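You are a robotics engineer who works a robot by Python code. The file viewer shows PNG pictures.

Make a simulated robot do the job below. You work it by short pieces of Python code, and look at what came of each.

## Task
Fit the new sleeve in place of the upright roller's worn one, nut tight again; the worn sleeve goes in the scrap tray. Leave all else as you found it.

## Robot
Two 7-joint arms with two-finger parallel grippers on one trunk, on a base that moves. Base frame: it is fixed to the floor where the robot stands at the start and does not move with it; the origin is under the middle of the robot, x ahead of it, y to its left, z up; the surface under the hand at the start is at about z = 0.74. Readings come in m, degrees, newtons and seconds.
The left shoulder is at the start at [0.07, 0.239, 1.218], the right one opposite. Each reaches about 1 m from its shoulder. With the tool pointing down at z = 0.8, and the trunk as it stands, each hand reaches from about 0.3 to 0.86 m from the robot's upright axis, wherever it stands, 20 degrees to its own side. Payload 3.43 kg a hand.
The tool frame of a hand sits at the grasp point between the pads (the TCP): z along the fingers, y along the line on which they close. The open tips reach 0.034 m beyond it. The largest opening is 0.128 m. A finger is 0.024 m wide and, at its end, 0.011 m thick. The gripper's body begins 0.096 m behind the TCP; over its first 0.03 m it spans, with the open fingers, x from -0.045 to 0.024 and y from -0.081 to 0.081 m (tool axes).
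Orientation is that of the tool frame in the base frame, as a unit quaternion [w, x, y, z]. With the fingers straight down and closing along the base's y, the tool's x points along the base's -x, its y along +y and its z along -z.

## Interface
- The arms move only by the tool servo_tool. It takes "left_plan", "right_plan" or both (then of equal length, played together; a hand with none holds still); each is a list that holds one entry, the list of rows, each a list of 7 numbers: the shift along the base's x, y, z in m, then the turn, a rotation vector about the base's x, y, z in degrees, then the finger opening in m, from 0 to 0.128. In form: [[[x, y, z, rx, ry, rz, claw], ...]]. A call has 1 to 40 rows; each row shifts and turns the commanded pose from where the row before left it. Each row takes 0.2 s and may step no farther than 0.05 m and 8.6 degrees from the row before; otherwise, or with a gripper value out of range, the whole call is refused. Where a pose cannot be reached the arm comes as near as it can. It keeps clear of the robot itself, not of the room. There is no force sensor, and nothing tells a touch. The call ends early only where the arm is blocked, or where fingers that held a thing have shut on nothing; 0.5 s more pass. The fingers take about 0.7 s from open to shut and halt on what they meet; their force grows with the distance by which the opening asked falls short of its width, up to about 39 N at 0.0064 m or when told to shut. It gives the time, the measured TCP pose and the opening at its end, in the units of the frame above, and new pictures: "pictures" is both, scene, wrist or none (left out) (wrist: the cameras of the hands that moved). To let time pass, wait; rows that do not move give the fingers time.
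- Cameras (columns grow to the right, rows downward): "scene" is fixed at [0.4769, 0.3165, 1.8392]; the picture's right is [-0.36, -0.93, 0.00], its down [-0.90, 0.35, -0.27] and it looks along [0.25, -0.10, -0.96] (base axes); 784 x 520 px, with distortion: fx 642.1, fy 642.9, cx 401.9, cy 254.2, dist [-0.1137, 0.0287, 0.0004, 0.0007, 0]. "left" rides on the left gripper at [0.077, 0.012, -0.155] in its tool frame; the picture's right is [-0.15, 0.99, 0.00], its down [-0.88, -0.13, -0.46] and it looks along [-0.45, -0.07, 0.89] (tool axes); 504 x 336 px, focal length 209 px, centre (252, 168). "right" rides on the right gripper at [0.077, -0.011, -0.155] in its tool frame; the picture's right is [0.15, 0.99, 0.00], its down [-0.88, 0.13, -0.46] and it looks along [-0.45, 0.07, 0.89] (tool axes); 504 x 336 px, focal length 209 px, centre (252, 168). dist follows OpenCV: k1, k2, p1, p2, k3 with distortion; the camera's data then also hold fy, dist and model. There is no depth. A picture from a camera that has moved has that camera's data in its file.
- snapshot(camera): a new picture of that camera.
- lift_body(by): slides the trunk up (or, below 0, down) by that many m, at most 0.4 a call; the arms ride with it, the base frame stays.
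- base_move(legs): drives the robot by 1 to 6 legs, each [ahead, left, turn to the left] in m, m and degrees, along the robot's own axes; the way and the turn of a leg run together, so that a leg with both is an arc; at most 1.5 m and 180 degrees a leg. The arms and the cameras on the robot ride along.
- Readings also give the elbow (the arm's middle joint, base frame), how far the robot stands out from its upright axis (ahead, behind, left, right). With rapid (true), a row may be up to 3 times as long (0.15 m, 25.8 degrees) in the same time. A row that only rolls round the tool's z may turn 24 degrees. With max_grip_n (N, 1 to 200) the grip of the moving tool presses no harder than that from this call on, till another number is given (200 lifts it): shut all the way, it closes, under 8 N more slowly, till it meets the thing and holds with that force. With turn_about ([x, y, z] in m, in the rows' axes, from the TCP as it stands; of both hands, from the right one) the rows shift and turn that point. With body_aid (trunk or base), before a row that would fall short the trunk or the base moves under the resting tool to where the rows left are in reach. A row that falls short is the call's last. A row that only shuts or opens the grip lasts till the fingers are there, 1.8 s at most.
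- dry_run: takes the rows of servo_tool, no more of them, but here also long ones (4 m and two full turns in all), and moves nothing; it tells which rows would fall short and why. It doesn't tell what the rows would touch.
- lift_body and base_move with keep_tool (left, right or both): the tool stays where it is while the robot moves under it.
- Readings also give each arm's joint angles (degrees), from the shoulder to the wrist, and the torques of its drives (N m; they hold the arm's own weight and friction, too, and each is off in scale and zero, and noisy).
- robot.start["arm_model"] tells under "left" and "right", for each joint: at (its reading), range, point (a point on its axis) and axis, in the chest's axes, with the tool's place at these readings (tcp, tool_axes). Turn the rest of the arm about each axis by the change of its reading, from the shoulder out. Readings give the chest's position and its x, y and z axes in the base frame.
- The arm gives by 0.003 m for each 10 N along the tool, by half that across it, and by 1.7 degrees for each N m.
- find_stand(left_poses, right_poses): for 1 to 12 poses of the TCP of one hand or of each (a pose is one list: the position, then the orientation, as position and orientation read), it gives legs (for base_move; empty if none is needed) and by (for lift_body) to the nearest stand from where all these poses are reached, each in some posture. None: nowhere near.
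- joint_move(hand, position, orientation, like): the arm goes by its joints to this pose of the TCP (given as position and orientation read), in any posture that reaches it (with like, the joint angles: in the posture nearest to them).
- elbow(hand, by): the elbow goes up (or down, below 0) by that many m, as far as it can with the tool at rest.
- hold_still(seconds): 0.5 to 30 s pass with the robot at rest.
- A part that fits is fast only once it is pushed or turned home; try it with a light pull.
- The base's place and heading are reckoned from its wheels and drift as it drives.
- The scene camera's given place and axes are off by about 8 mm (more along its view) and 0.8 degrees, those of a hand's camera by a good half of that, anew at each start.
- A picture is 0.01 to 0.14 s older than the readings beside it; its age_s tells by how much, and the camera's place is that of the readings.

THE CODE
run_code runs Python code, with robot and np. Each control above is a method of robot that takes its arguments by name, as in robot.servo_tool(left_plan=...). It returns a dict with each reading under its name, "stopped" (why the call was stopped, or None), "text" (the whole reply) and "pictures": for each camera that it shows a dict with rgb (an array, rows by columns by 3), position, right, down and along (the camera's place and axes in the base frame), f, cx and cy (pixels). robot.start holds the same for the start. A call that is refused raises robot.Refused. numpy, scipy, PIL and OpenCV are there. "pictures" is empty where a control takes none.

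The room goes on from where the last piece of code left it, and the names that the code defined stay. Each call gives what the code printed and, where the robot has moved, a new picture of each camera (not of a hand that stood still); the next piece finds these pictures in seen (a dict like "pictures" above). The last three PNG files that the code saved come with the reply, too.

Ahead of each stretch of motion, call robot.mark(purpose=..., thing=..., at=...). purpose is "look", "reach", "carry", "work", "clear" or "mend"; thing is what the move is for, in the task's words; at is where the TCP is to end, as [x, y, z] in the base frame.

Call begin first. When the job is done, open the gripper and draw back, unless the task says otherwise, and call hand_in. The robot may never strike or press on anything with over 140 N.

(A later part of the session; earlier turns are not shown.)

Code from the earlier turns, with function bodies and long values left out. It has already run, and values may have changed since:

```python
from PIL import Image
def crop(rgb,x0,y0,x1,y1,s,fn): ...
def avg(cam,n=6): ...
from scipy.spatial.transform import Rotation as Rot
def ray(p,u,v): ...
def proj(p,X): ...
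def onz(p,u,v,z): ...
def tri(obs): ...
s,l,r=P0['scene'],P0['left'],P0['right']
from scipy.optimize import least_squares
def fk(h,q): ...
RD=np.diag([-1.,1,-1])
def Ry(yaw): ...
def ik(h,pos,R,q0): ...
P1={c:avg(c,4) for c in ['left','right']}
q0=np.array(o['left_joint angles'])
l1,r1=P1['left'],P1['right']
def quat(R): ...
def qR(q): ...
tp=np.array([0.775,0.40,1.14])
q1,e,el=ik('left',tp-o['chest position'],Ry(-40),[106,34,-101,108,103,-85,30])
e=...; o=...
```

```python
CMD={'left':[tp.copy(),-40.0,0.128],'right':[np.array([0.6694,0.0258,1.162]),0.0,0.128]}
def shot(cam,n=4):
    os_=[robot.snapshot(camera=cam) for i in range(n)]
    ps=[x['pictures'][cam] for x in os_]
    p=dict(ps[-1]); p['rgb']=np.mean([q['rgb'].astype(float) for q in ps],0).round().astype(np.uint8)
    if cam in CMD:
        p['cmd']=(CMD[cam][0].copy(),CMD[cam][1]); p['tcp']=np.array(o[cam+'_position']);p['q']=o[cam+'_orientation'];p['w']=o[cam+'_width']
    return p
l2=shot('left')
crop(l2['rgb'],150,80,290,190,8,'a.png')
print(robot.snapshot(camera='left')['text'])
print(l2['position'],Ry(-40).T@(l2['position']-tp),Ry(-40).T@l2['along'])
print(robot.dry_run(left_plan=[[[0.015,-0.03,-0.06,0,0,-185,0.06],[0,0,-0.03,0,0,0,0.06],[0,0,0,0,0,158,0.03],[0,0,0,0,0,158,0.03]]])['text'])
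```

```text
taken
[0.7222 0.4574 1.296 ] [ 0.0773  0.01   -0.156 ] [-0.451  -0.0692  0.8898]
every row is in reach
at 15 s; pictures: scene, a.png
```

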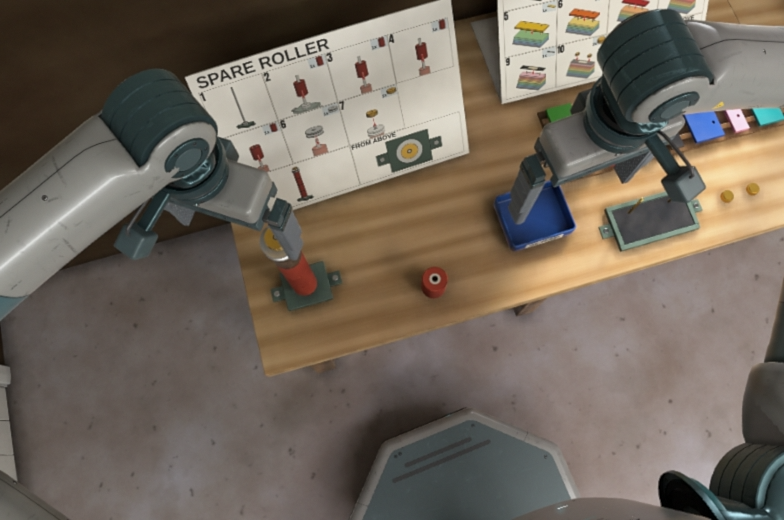

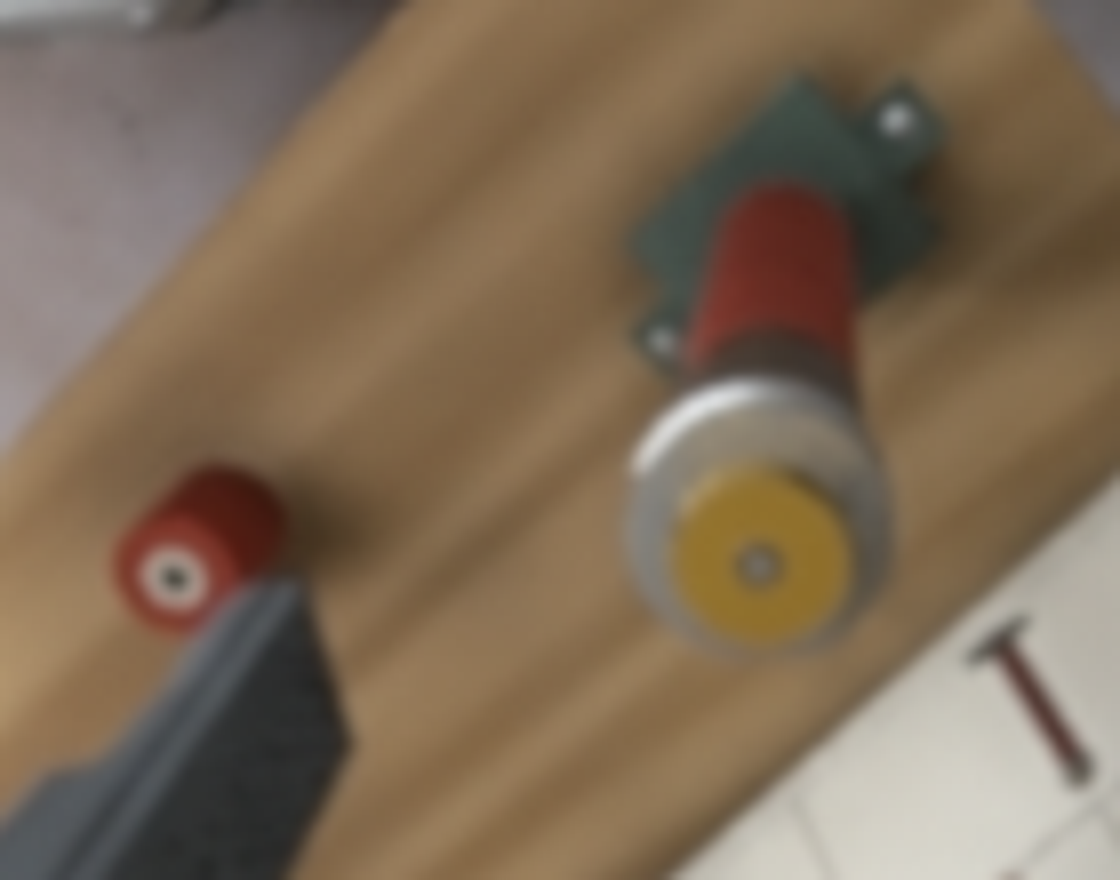

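```python
print('nut',tri([(l1,30+302/8,110+669/8),(r1,280+917/6,90+767/6),(l2,150+759/8,80+566/8)]),onz(l2,150+759/8,80+566/8,1.025))
def rows_for(h,wps,vs=0.04,vr=8.0,n=None):
    """wps: list of (pos,yaw,claw[,step]) -> rows; straight legs"""
    p,y,c=CMD[h][0].copy(),CMD[h][1],CMD[h][2];rows=[]
    for w in wps:
        P=p if w[0] is None else np.array(w[0],float);Y=y if w[1] is None else w[1];C=c if w[2] is None else w[2]
        st=w[3] if len(w)>3 else vs
        k=max(1,int(np.ceil(max(np.linalg.norm(P-p)/st,abs(Y-y)/vr)-1e-9)))
        for i in range(k):
            rows.append([*((P-p)/k).tolist(),0,0,(Y-y)/k,float(C if abs(C-c)/k<0.0035 else c+(C-c)*(i+1)/k)])
        p,y,c=P,Y,C
    return rows,[p,y,c]
def brief(o,hs):
    for h in hs:
        e=Rot.from_matrix(qR(o[h+'_orientation'])@Ry(CMD[h][1]).T).as_rotvec(degrees=True)
        print(h,'cmd',CMD[h][0],round(CMD[h][1],1),'err mm',((np.array(o[h+'_position'])-CMD[h][0])*1000).round(1),'rot',e.round(2),'w',o[h+'_width'],'\n   q',o[h+'_joint angles'],'tq',o[h+'_joint torques'])
    print('t',o['t'],'stopped',o['stopped'],'chest',o['chest position'])
def go(h,wps,vs=0.04,vr=8.0,**kw):
    global o
    rows,end=rows_for(h,wps,vs,vr)
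    for i in range(0,len(rows),40):
        o=robot.servo_tool(**{h+'_plan':[rows[i:i+40]]},**kw)
        if o['stopped']: print('STOPPED',o['text']);break
    CMD[h]=end;brief(o,[h]);return o
go('left',[([0.789,0.372,1.105],-135,0.09)])
l3=shot('left');crop(l3['rgb'],180,70,320,190,8,'a.png')
```

```text
nut (array([0.7895, 0.3687, 1.0258]), [0.002, 0.0008, 0.0023]) [0.7884 0.3666 1.025 ]
left cmd [0.789 0.372 1.105] -135 err mm [-0.2  1.1 -0.9] rot [ 0.    0.   -0.18] w 0.09 
   q [104.0, 32.7, -89.4, 105.4, 103.2, -94.5, -61.8] tq [24.8, -1.52, 10.18, -1.62, -0.14, -0.04, -0.14]
t 17.5 stopped None chest [0.2242, 0.2407, 1.2166]
at 18 s; pictures: scene, left, a.png
```

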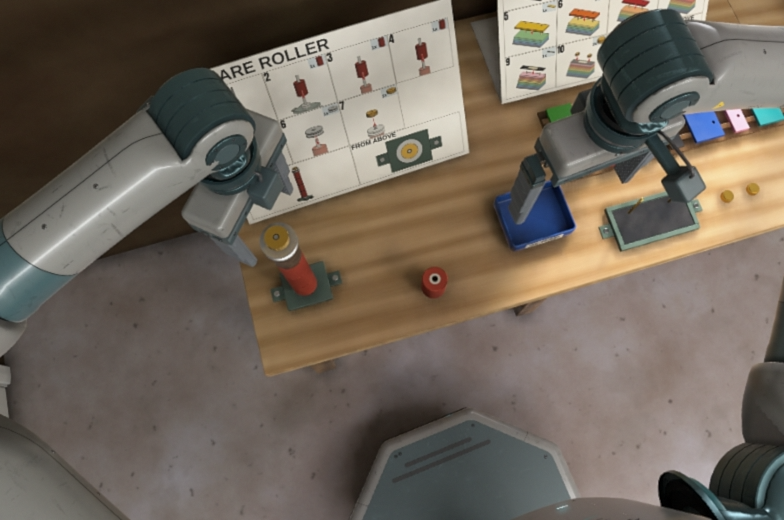

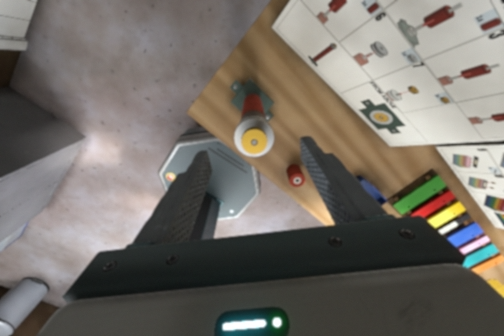

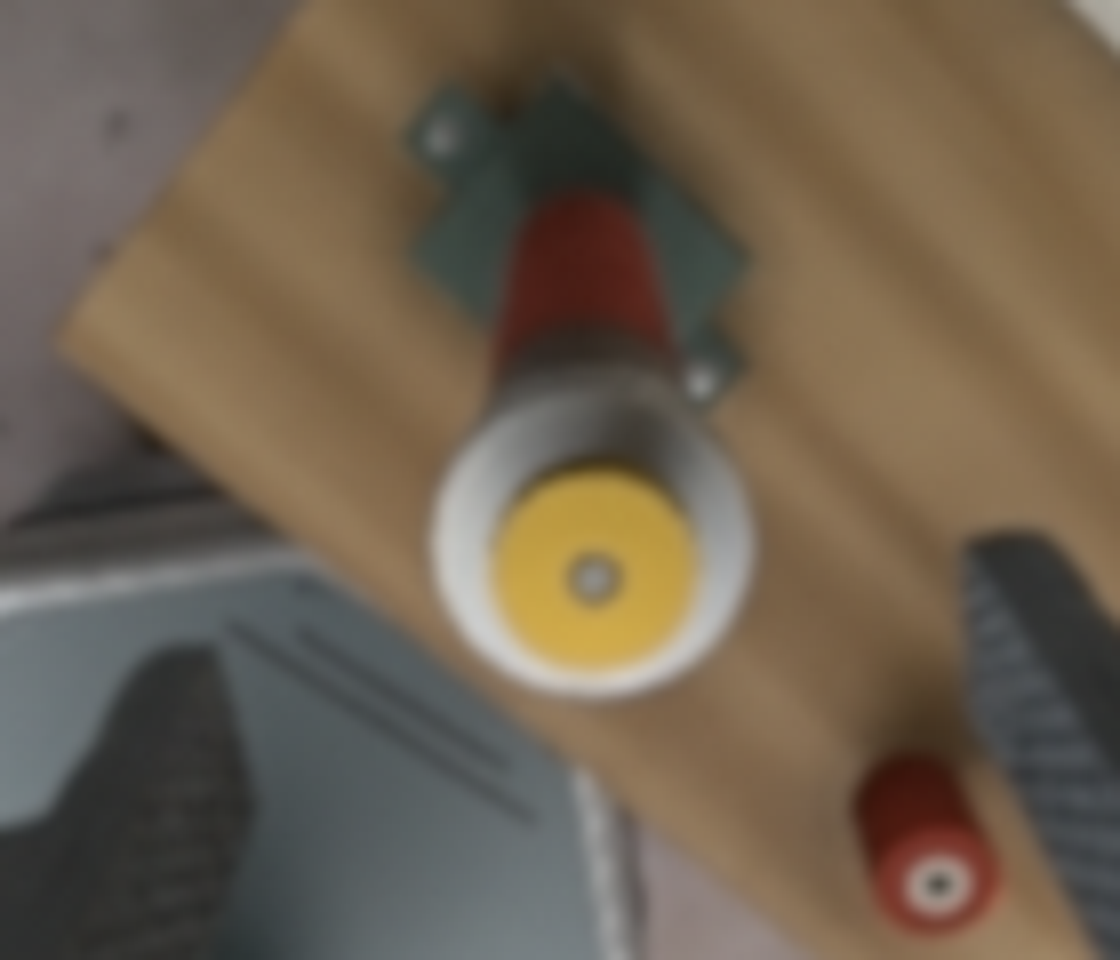

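```python
print(onz(l3,180+594/8,70+579/8,1.025))
go('left',[([0.789,0.3705,1.075],-230,0.05)])
l4=shot('left');crop(l4['rgb'],180,70,320,190,8,'a.png')
r2=shot('right');crop(r2['rgb'],380,160,504,280,8,'b.png')
crop(l4['rgb'],0,0,504,336,3,'c.png')
```

```text
[0.7848 0.3641 1.025 ]
left cmd [0.789  0.3705 1.075 ] -230 err mm [-0.2 -0.1  0.8] rot [ 0.15  0.06 -0.05] w 0.0501 
   q [96.9, 32.6, -84.3, 106.5, 98.1, -97.5, -155.1] tq [25.52, -1.29, 10.16, -0.94, 0.04, -0.09, -0.08]
t 20.4 stopped None chest [0.2253, 0.2403, 1.2176]
at 20 s; pictures: scene, left, a.png, b.png, c.png
```

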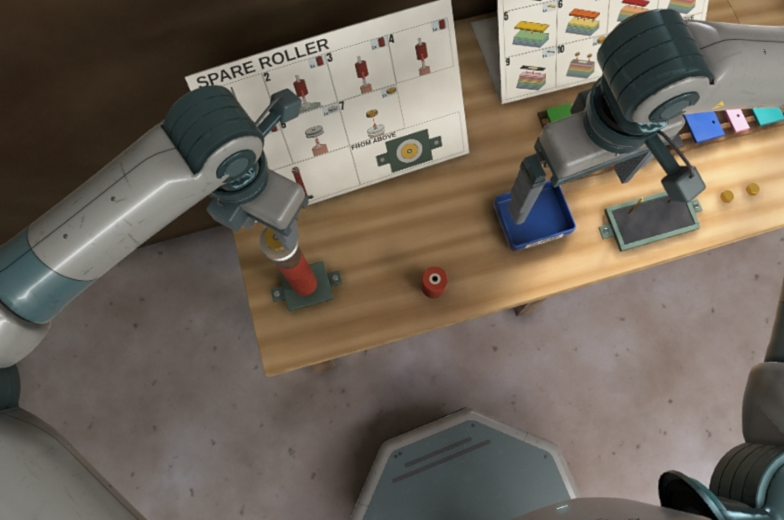

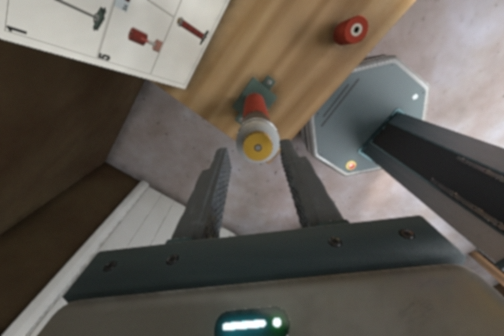

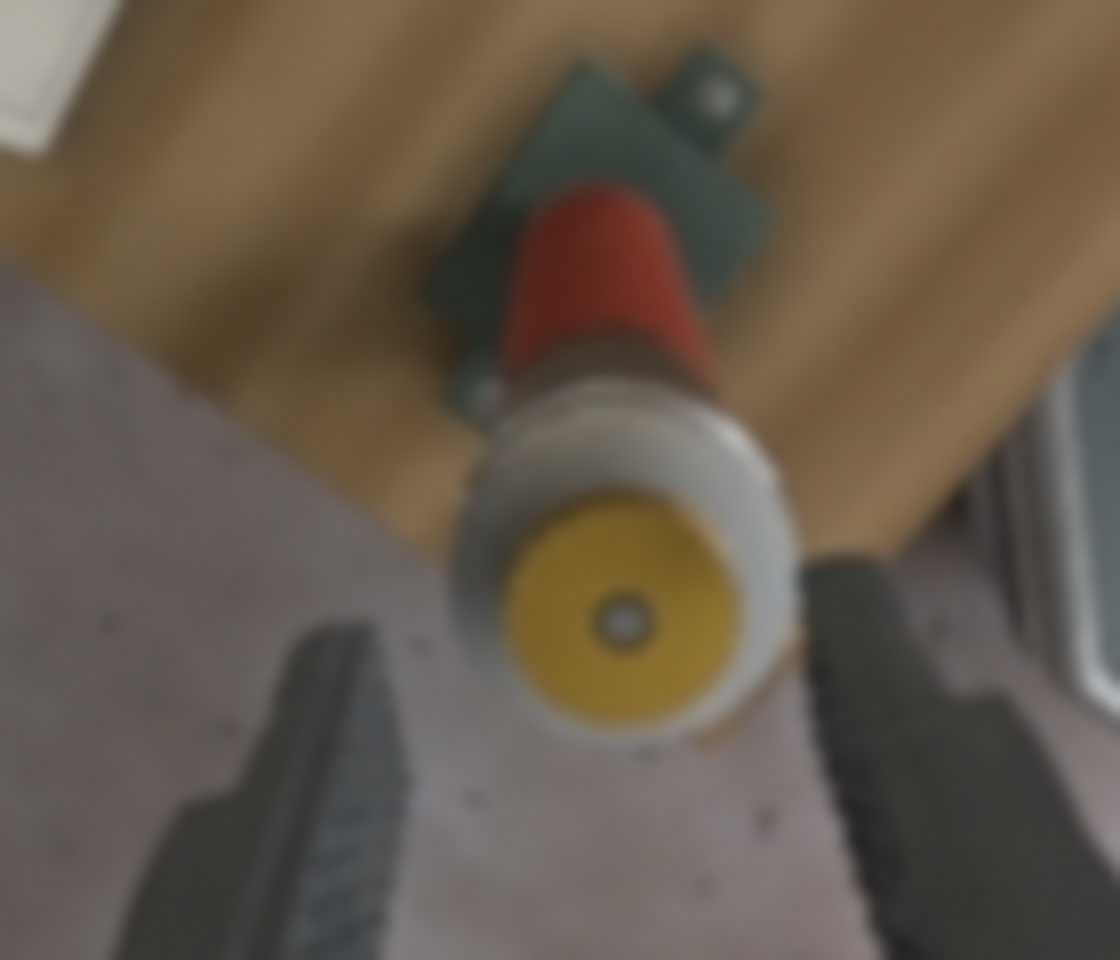

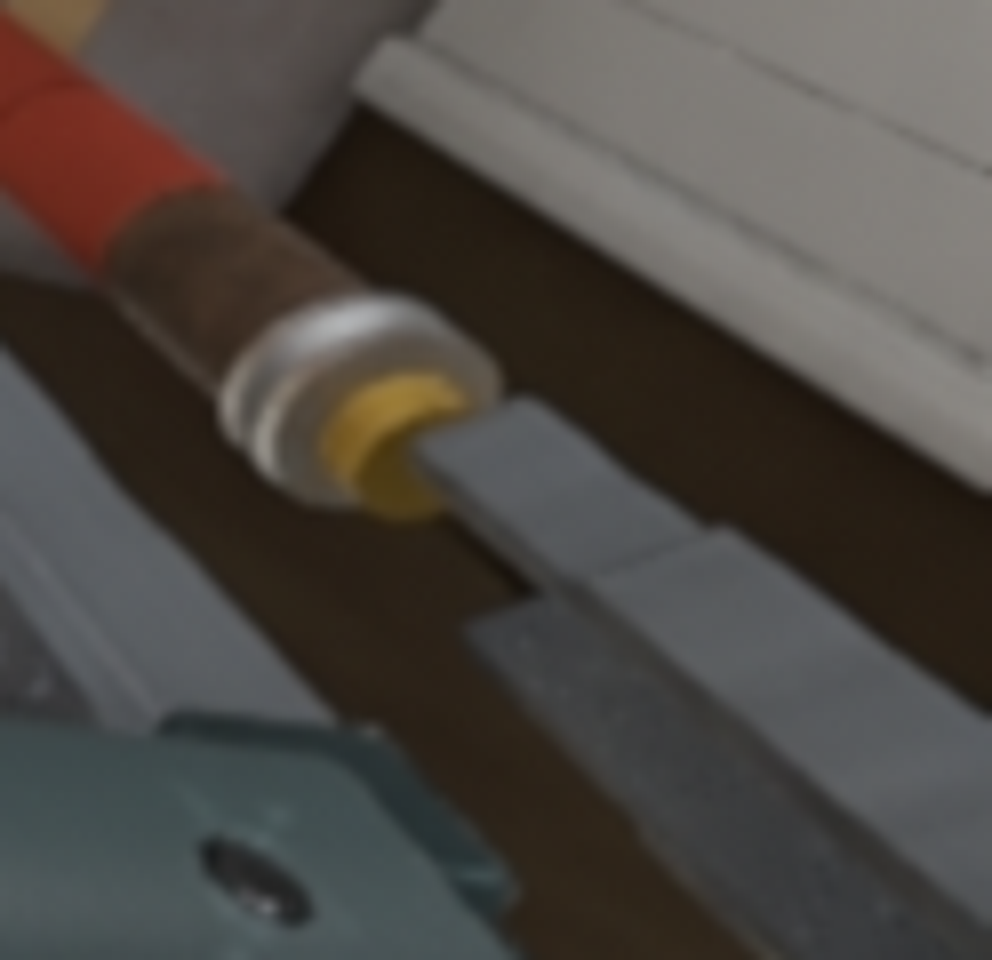

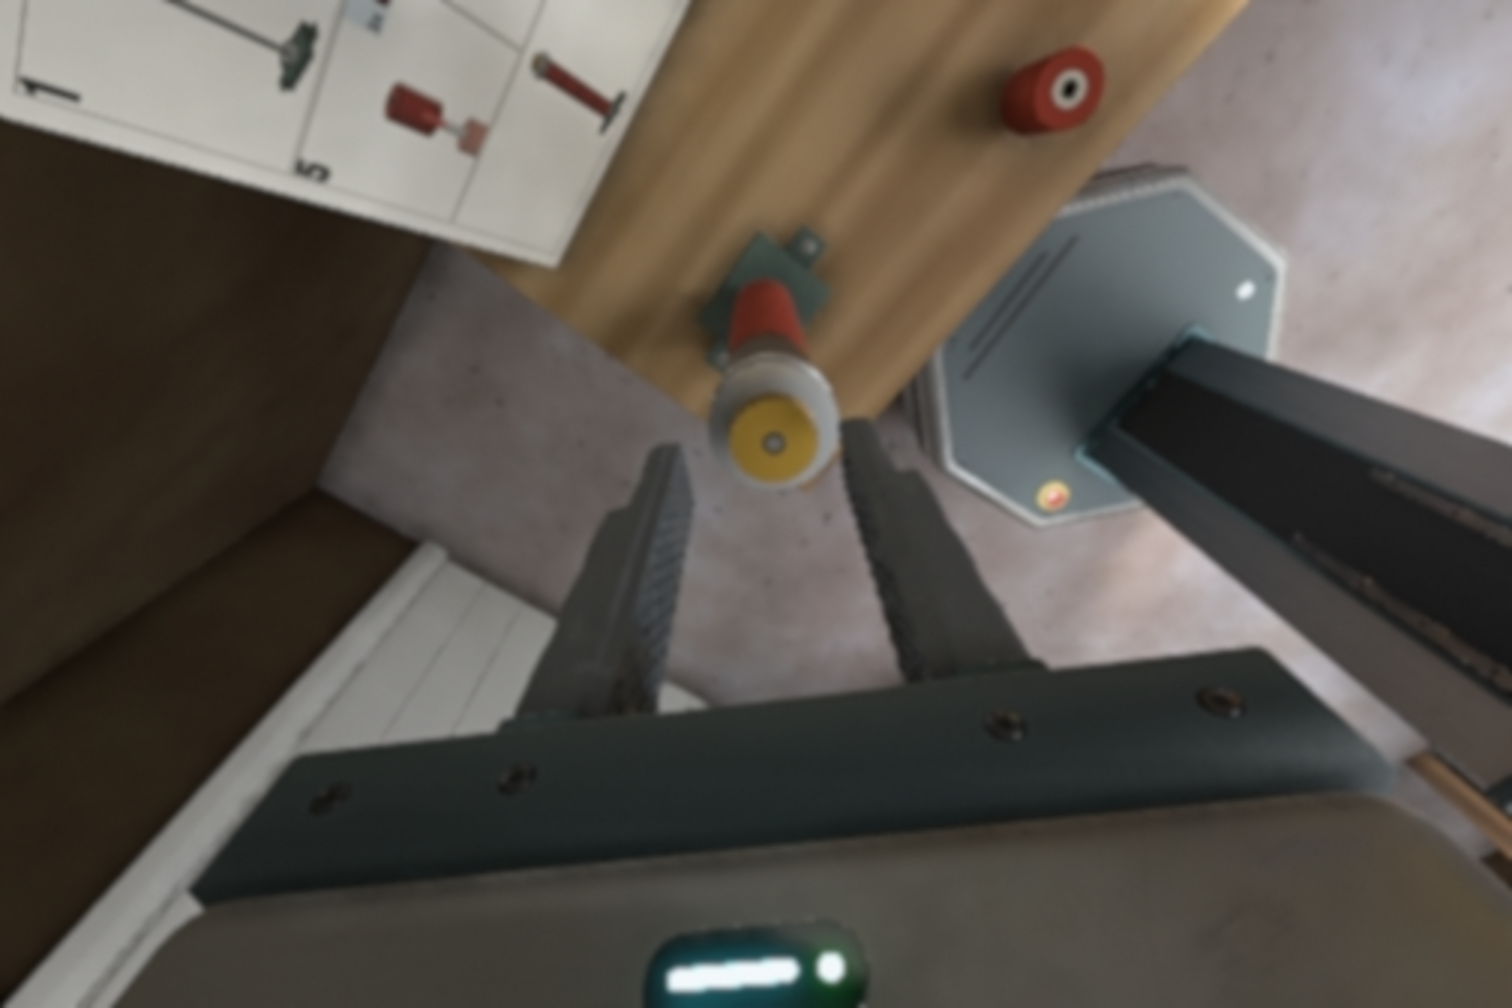

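```python
def camR(p): return np.stack([p['right'],p['down'],p['along']],1)
def orth(M):
    U,_,V=np.linalg.svd(M);return U@V
l1['cmd']=(np.array([0.6935,0.7468,1.2062]),-0.11)
HE0={}
HE0['left']=(np.array([0.077,0.0116,-0.155]),orth(np.mean([Ry(v['cmd'][1]).T@camR(v) for v in (l2,l3,l4)],0)))
HE0['right']=(np.array([0.077,-0.0114,-0.155]),orth(np.mean([RD.T@camR(v) for v in (r,r1,r2)],0)))
print(HE0)
for v in (l2,l3,l4): print((v['position']-v['cmd'][0]-Ry(v['cmd'][1])@HE0['left'][0])*1000,(v['tcp']-v['cmd'][0])*1000)
F=208.7
def pj(t,R,X):
    c=(np.atleast_2d(X)-t)@R; return c[:,:2]/c[:,2:]*F+[252,168]
def c8(x0,y0,u,v,s=8): return np.array([x0+u/s,y0+v/s])
def BA(h,views,obs,fobs,pts0,sp=0.0005,sr=0.1,spx=0.3,prior={}):
    names=list(pts0);nv=len(views)
    def un(x):
        t=HE0[h][0]+x[:3];R=Rot.from_rotvec(x[3:6]).as_matrix()@HE0[h][1]
        return t,R,x[6:6+6*nv].reshape(nv,6),{n:x[6+6*nv+3*i:9+6*nv+3*i] for i,n in enumerate(names)}
    def f(x,show=False):
        t,R,d,P=un(x);res=[x[:3]/0.004,x[3:6]/np.radians(0.5),d[:,:3].ravel()/sp,d[:,3:].ravel()/np.radians(sr)]
        for vi,n,uv,*w in obs:
            Rt=Rot.from_rotvec(d[vi,3:]).as_matrix()@Ry(views[vi]['cmd'][1]);pt=views[vi]['cmd'][0]+d[vi,:3]
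            e=pj(pt+Rt@t,Rt@R,P[n])[0]-uv;res.append(e/(w[0] if w else spx))
            if show: print(vi,n,e.round(2))
        for X,uv in fobs:
            e=pj(t,R,X)[0]-uv;res.append(e/0.6)
            if show: print(X,e.round(2))
        for n,(X,sg) in prior.items(): res.append((P[n]-X)/sg)
        return np.concatenate(res)
    x0=np.r_[np.zeros(6+6*nv),np.concatenate([pts0[n] for n in names])]
    sol=least_squares(f,x0,x_scale=1e-3);f(sol.x,True)
    sd=np.sqrt(np.diag(np.linalg.inv(sol.jac.T@sol.jac)))
    t,R,d,P=un(sol.x)
    print('dt',sol.x[:3]*1000,sd[:3]*1000,'dr',np.degrees(sol.x[3:6]));print(np.c_[d[:,:3]*1000,np.degrees(d[:,3:])].round(2))
    for i,n in enumerate(names): print(n,P[n],(sd[6+6*nv+3*i:9+6*nv+3*i]*1000).round(1))
    return (t,R),P
LV=[l1,l2,l3,l4]
LO=[(0,'nut',c8(30,110,302,669),0.8),(1,'nut',c8(150,80,759,566)),(2,'nut',c8(180,70,594,579)),(3,'nut',c8(180,70,624,622)),
(0,'new',c8(30,110,133,184),0.8),(1,'new',c8(150,80,174,578)),(2,'new',c8(180,70,938,884)),(3,'new',c8(0,0,1069,89,3),0.5),
(1,'sL',c8(150,80,897,120),0.6),(2,'sL',c8(180,70,443,135),0.6),(0,'sL',c8(30,110,985,263),0.8),
(1,'sR',c8(150,80,663,341),0.6),(2,'sR',c8(180,70,702,380),0.6),(3,'sR',c8(180,70,714,97),0.6)]
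LF=[([.012,-.064,.034],c8(150,80,296,578)),([-.012,-.064,.034],c8(150,80,352,745)),([.012,-.045,.034],c8(180,70,217,648)),([-.012,-.045,.034],c8(180,70,253,805)),([.012,.045,.034],c8(180,70,962,540)),
([.012,-.025,.034],c8(180,70,372,623)),([-.012,-.025,.034],c8(180,70,410,780)),([.012,.025,.034],c8(180,70,803,560))]
HE={}
HE['left'],PL=BA('left',LV,LO,LF,dict(nut=[.79,.37,1.025],new=[.708,.167,.8],sL=[.79,.42,.745],sR=[.78,.32,.745]))
```

```text
{'left': (array([ 0.077 ,  0.0116, -0.155 ]), array([[-0.1471, -0.8799, -0.4519],
       [ 0.9891, -0.1303, -0.0682],
       [ 0.0011, -0.457 ,  0.8895]])), 'right': (array([ 0.077 , -0.0114, -0.155 ]), array([[ 0.1439, -0.8812, -0.4503],
       [ 0.9896,  0.1288,  0.0642],
       [ 0.0014, -0.4548,  0.8906]]))}
[-1.2709 -0.9808  1.    ] [-0.8 -1.1  1.1]
[ 0.6503 -0.6448  0.3   ] [-0.2  1.1 -0.9]
[ 0.1915 -0.9582  1.2   ] [-0.2 -0.1  0.8]
0 nut [-0.64 -0.01]
1 nut [-0.2  -0.05]
2 nut [ 0.02 -0.11]
3 nut [-0.11  0.02]
0 new [ 0.24 -0.21]
1 new [-0.01  0.08]
2 new [-0.02  0.02]
3 new [-0.    0.04]
1 sL [ 0.34 -0.04]
2 sL [0.12 0.07]
0 sL [-0.3  -0.44]
1 sR [0.16 0.06]
2 sR [ 0.27 -0.38]
3 sR [0.49 0.23]
[0.012, -0.064, 0.034] [0.54 0.22]
[-0.012, -0.064, 0.034] [0.21 0.78]
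[0.012, -0.045, 0.034] [-0.49 -1.18]
[-0.012, -0.045, 0.034] [0.74 0.89]
[0.012, 0.045, 0.034] [ 0.02 -0.65]
[0.012, -0.025, 0.034] [ 0.48 -0.87]
[-0.012, -0.025, 0.034] [0.45 1.47]
[0.012, 0.025, 0.034] [-1.38 -0.2 ]
dt [ 4.3457 -2.7603  1.6642] [0.6907 0.4957 0.8708] dr [-0.2214 -0.0143 -0.1602]
[[-0.15 -0.11  0.06 -0.02  0.03 -0.05]
 [-0.2  -0.17  0.02 -0.01 -0.01  0.  ]
 [ 0.33  0.09 -0.11 -0.   -0.04  0.  ]
 [ 0.02  0.2   0.03  0.01  0.04 -0.01]]
nut [0.7857 0.3688 1.0219] [0.4 0.4 1.1]
new [0.7044 0.1659 0.7965] [1.2 2.3 4.5]
sL [0.789  0.4208 0.7484] [1.1 1.2 5.1]
sR [0.779  0.317  0.7443] [1.  1.3 7. ]
at 20 s; pictures: none, as the robot has not moved
```

```python
from PIL import ImageDraw
def campose(h,v):
    Rt=Ry(v['cmd'][1]);return v['cmd'][0]+Rt@HE[h][0],Rt@HE[h][1]
def circ(c,rad,n=48):
    a=np.linspace(0,2*np.pi,n,endpoint=False);return np.array(c)+rad*np.c_[np.cos(a),np.sin(a),0*a]
def over(rgb,pf,sets,box,sc,fn,gain=1.0):
    x0,y0,x1,y1=box
    im=Image.fromarray(np.clip(rgb[y0:y1,x0:x1]*gain,0,255).astype(np.uint8)).resize(((x1-x0)*sc,(y1-y0)*sc),Image.BICUBIC);d=ImageDraw.Draw(im)
    cols=['cyan','lime','magenta','yellow','white','blue','orange','red']
    for i,X in enumerate(sets):
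        for u,v in (pf(X)-[x0,y0])*sc: d.ellipse([u-1.5,v-1.5,u+1.5,v+1.5],fill=cols[i%8])
    im.save(fn)
N=PL['nut']
def stack(N): return [circ(N-[0,0,dz],rad) for dz,rad in ((0,.015),(.011,.015),(.011,.0245),(.024,.0245),(.082,.021),(.140,.021),(.198,.021),(.256,.021))]
sh=np.array([280+917/6,90+767/6])-proj(r1,N)[0];print(sh)
over(r1['rgb'],lambda X:proj(r1,X)+sh,stack(N),(345,135,455,235),10,'a.png',1.4)
sh2=c8(30,110,302,669)-pj(*campose('left',l1),N)[0]
over(l1['rgb'],lambda X:pj(*campose('left',l1),X)+sh2,stack(N),(50,125,160,210),10,'b.png',1.4)
over(l4['rgb'],lambda X:pj(*campose('left',l4),X),stack(N),(210,80,310,180),10,'c.png',1.4)
```

```text
[1.0017 3.4402]
at 20 s; pictures: a.png, b.png, c.png
```

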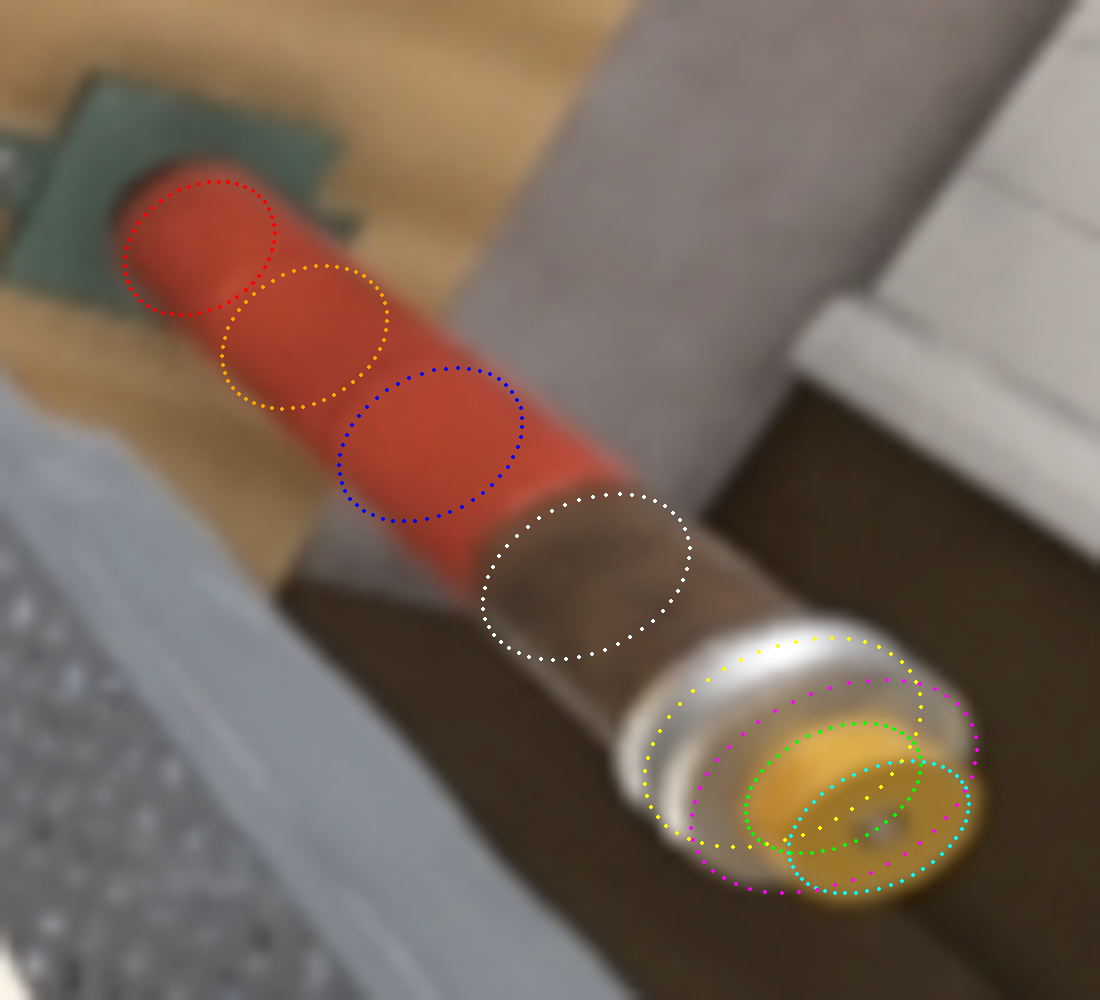

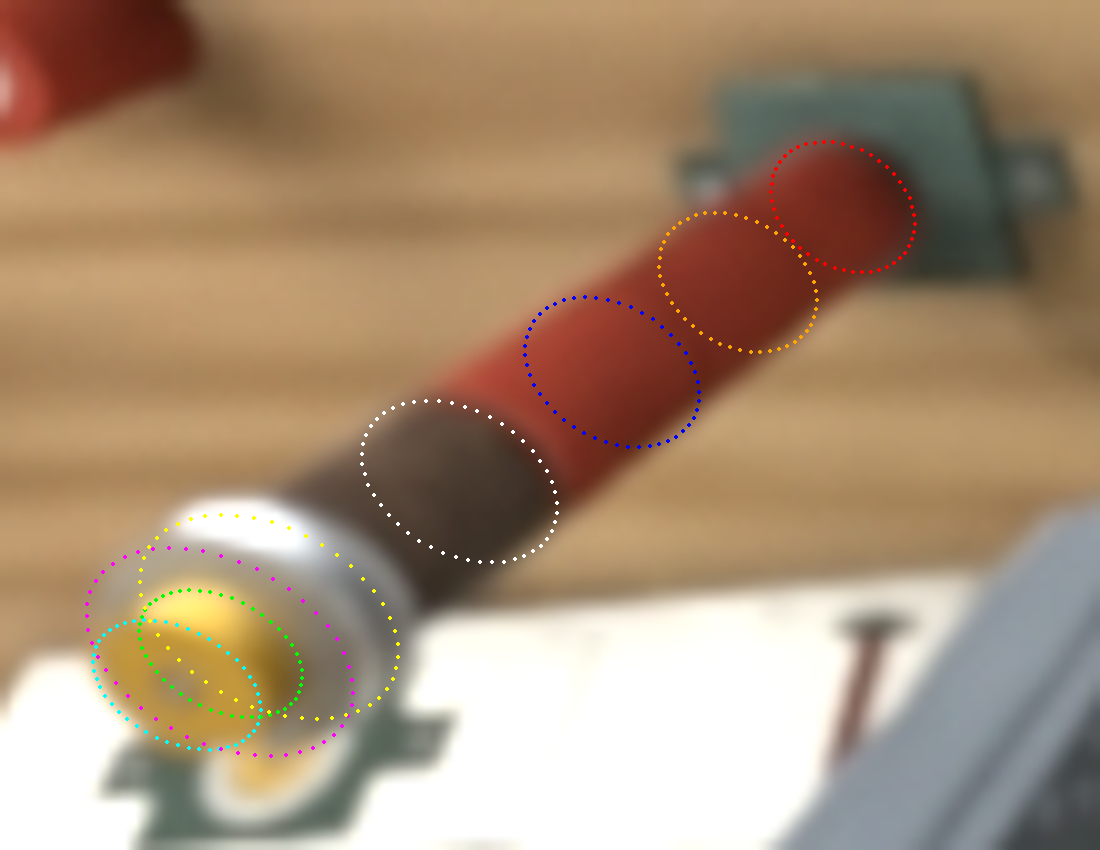

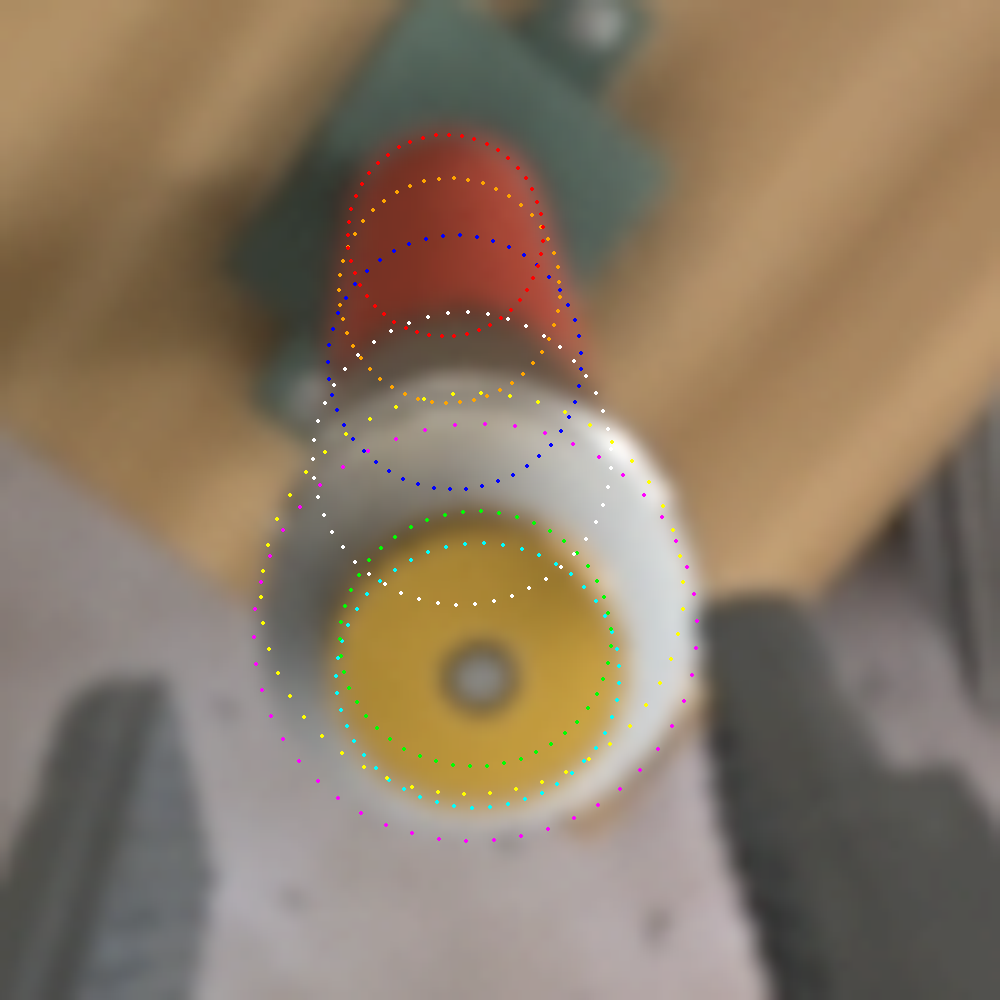

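```python
AX=np.array([0.7857,0.3688])
robot.mark(purpose='reach',thing='nut of the upright roller',at=[*AX,1.047])
go('left',[([*AX,1.060],-240,None,0.008),([*AX,1.047],None,None,0.006)])
l5=shot('left');r3=shot('right')
def stack(N): return [circ(N-[0,0,dz],rad) for dz,rad in ((0,.016),(0,.003),(.012,.025),(.028,.025),(.086,.022))]
over(l5['rgb'],lambda X:pj(*campose('left',l5),X),stack(N),(205,100,305,200),10,'a.png',1.3)
crop(r3['rgb'],380,160,504,280,8,'b.png')
```

```text
left cmd [0.7857 0.3688 1.047 ] -240 err mm [ 0.2 -0.1  0.5] rot [0.31 0.08 0.1 ] w 0.0501 
   q [95.3, 32.8, -86.1, 107.8, 96.1, -95.2, -164.2] tq [25.75, -0.79, 9.83, -0.46, -0.13, 0.07, -0.01]
t 21.9 stopped None chest [0.2249, 0.2422, 1.2162]
at 22 s; pictures: scene, left, a.png, b.png
```

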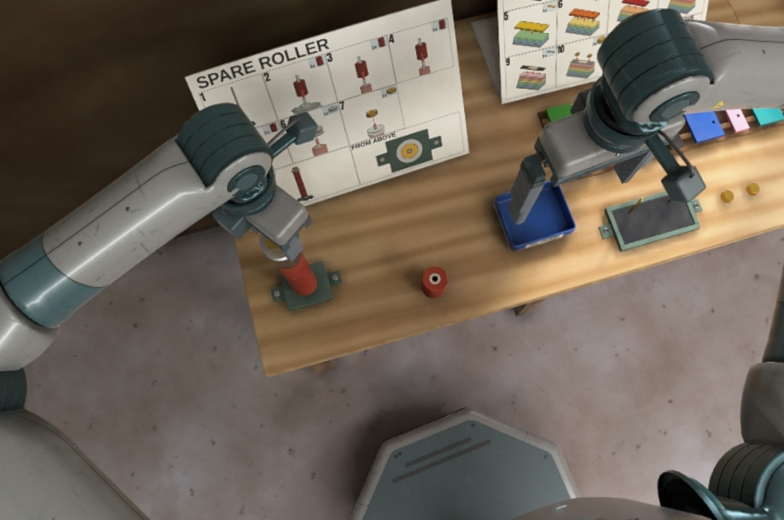

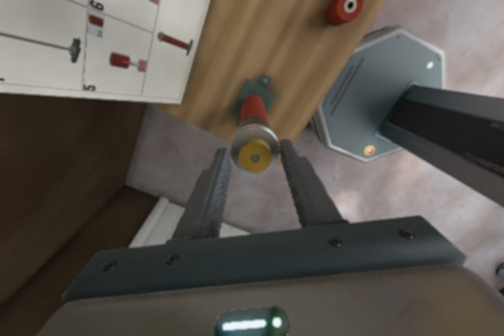

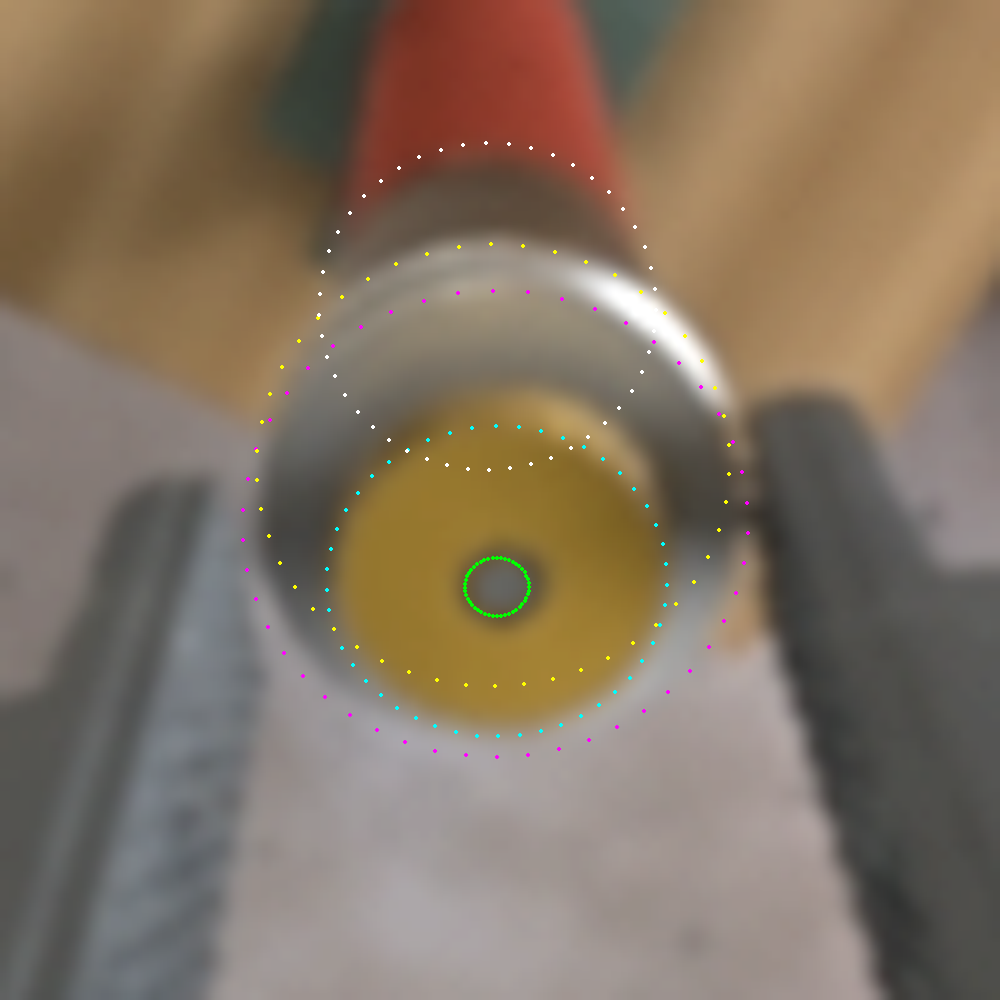

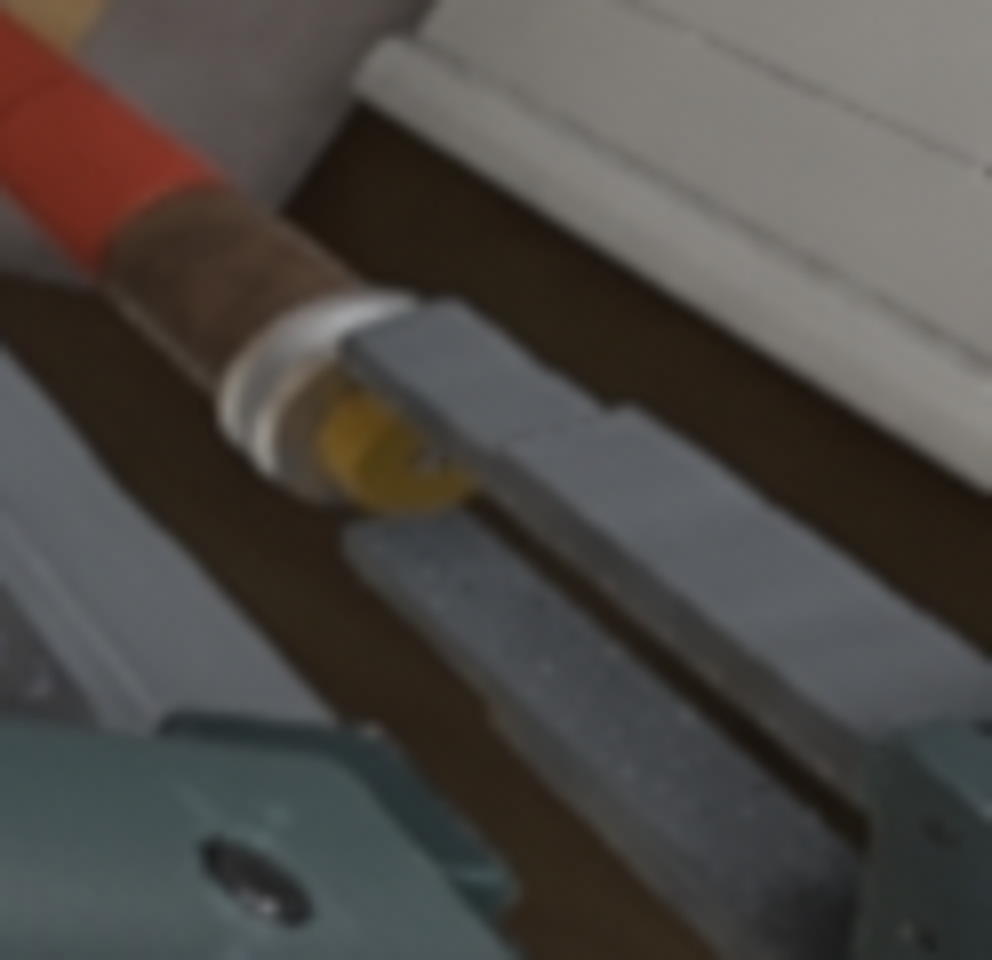

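```python
def fingers(h,w):
    p,y,_=CMD[h];X=[]
    for sg in (-1,1):
        for a in np.linspace(0,1,8):
            X+= [[-.012+.024*a,sg*w/2,.034],[-.012+.024*a,sg*(w/2+.011),.034],[.012,sg*(w/2+.011*a),.034],[-.012,sg*(w/2+.011*a),.034]]
    return p+np.array(X)@Ry(y).T
over(r3['rgb'],lambda X:proj(r1,X)+sh,[circ(N,.016),circ(N-[0,0,.012],.025),fingers('left',.05)],(395,180,465,245),14,'a.png',1.8)
```

```text
at 22 s; pictures: a.png
```

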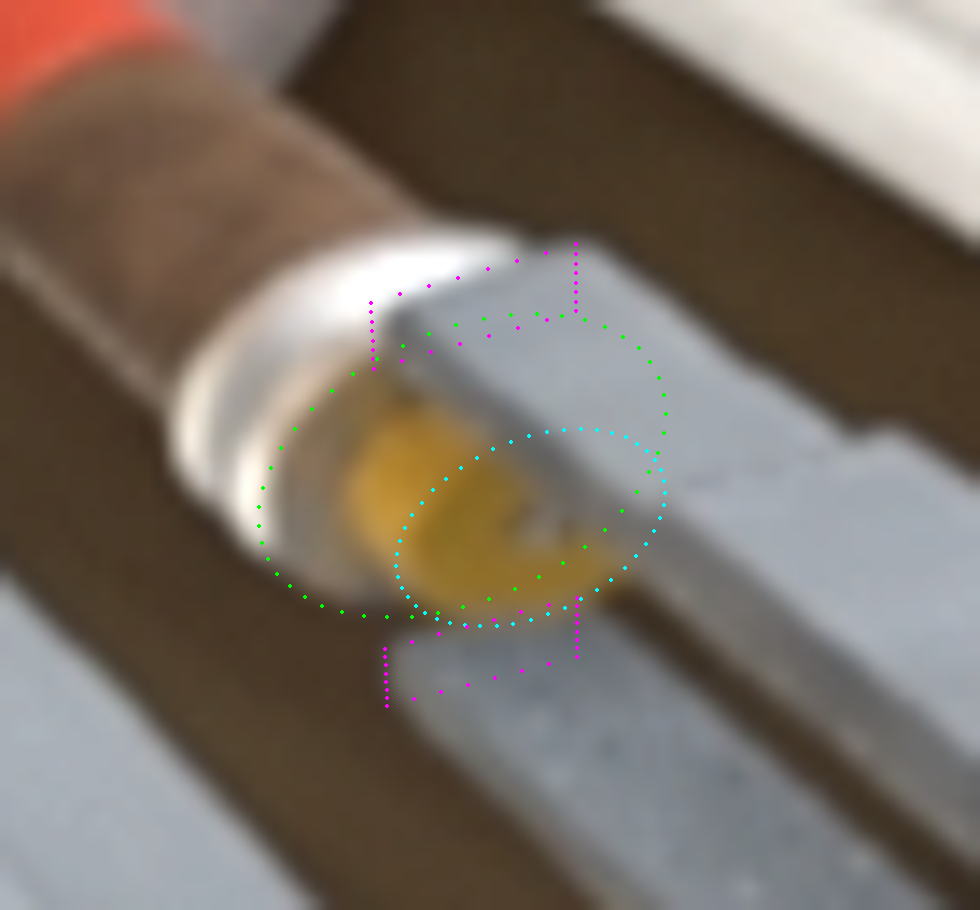

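```python
robot.mark(purpose='work',thing='nut (unscrew)',at=[*AX,1.049])
go('left',[(None,None,0.0)])
l6=shot('left')
go('left',[([*AX,1.0472],-200,None)])
l7=shot('left');r4=shot('right')
def pair(ims,box,sc,fn,gain=1.3):
    x0,y0,x1,y1=box
    a=np.concatenate([np.array(Image.fromarray(np.clip(i['rgb'][y0:y1,x0:x1]*gain,0,255).astype(np.uint8)).resize(((x1-x0)*sc,(y1-y0)*sc),Image.BICUBIC)) for i in ims],1)
    Image.fromarray(a).save(fn)
pair([l5,l6,l7],(225,120,285,190),9,'a.png');pair([r1,r4],(395,180,465,245),10,'b.png',1.6)
```

```text
left cmd [0.7857 0.3688 1.047 ] -240 err mm [-0.2 -0.2  0.2] rot [0.21 0.14 0.1 ] w 0.0307 
   q [95.2, 32.8, -86.1, 107.8, 96.1, -95.2, -164.3] tq [26.18, -1.05, 10.05, -0.36, -0.45, -0.12, 0.01]
t 22.4 stopped None chest [0.2246, 0.2421, 1.2163]
left cmd [0.7857 0.3688 1.0472] -200 err mm [-0.2 -0.2  0.1] rot [0.04 0.23 0.08] w 0.0306 
   q [95.4, 32.9, -86.4, 107.8, 96.3, -94.9, -124.4] tq [26.29, 0.04, 8.45, -1.48, -0.61, -0.45, -0.02]
t 24.0 stopped None chest [0.223, 0.2399, 1.2157]
at 24 s; pictures: scene, left, a.png, b.png
```

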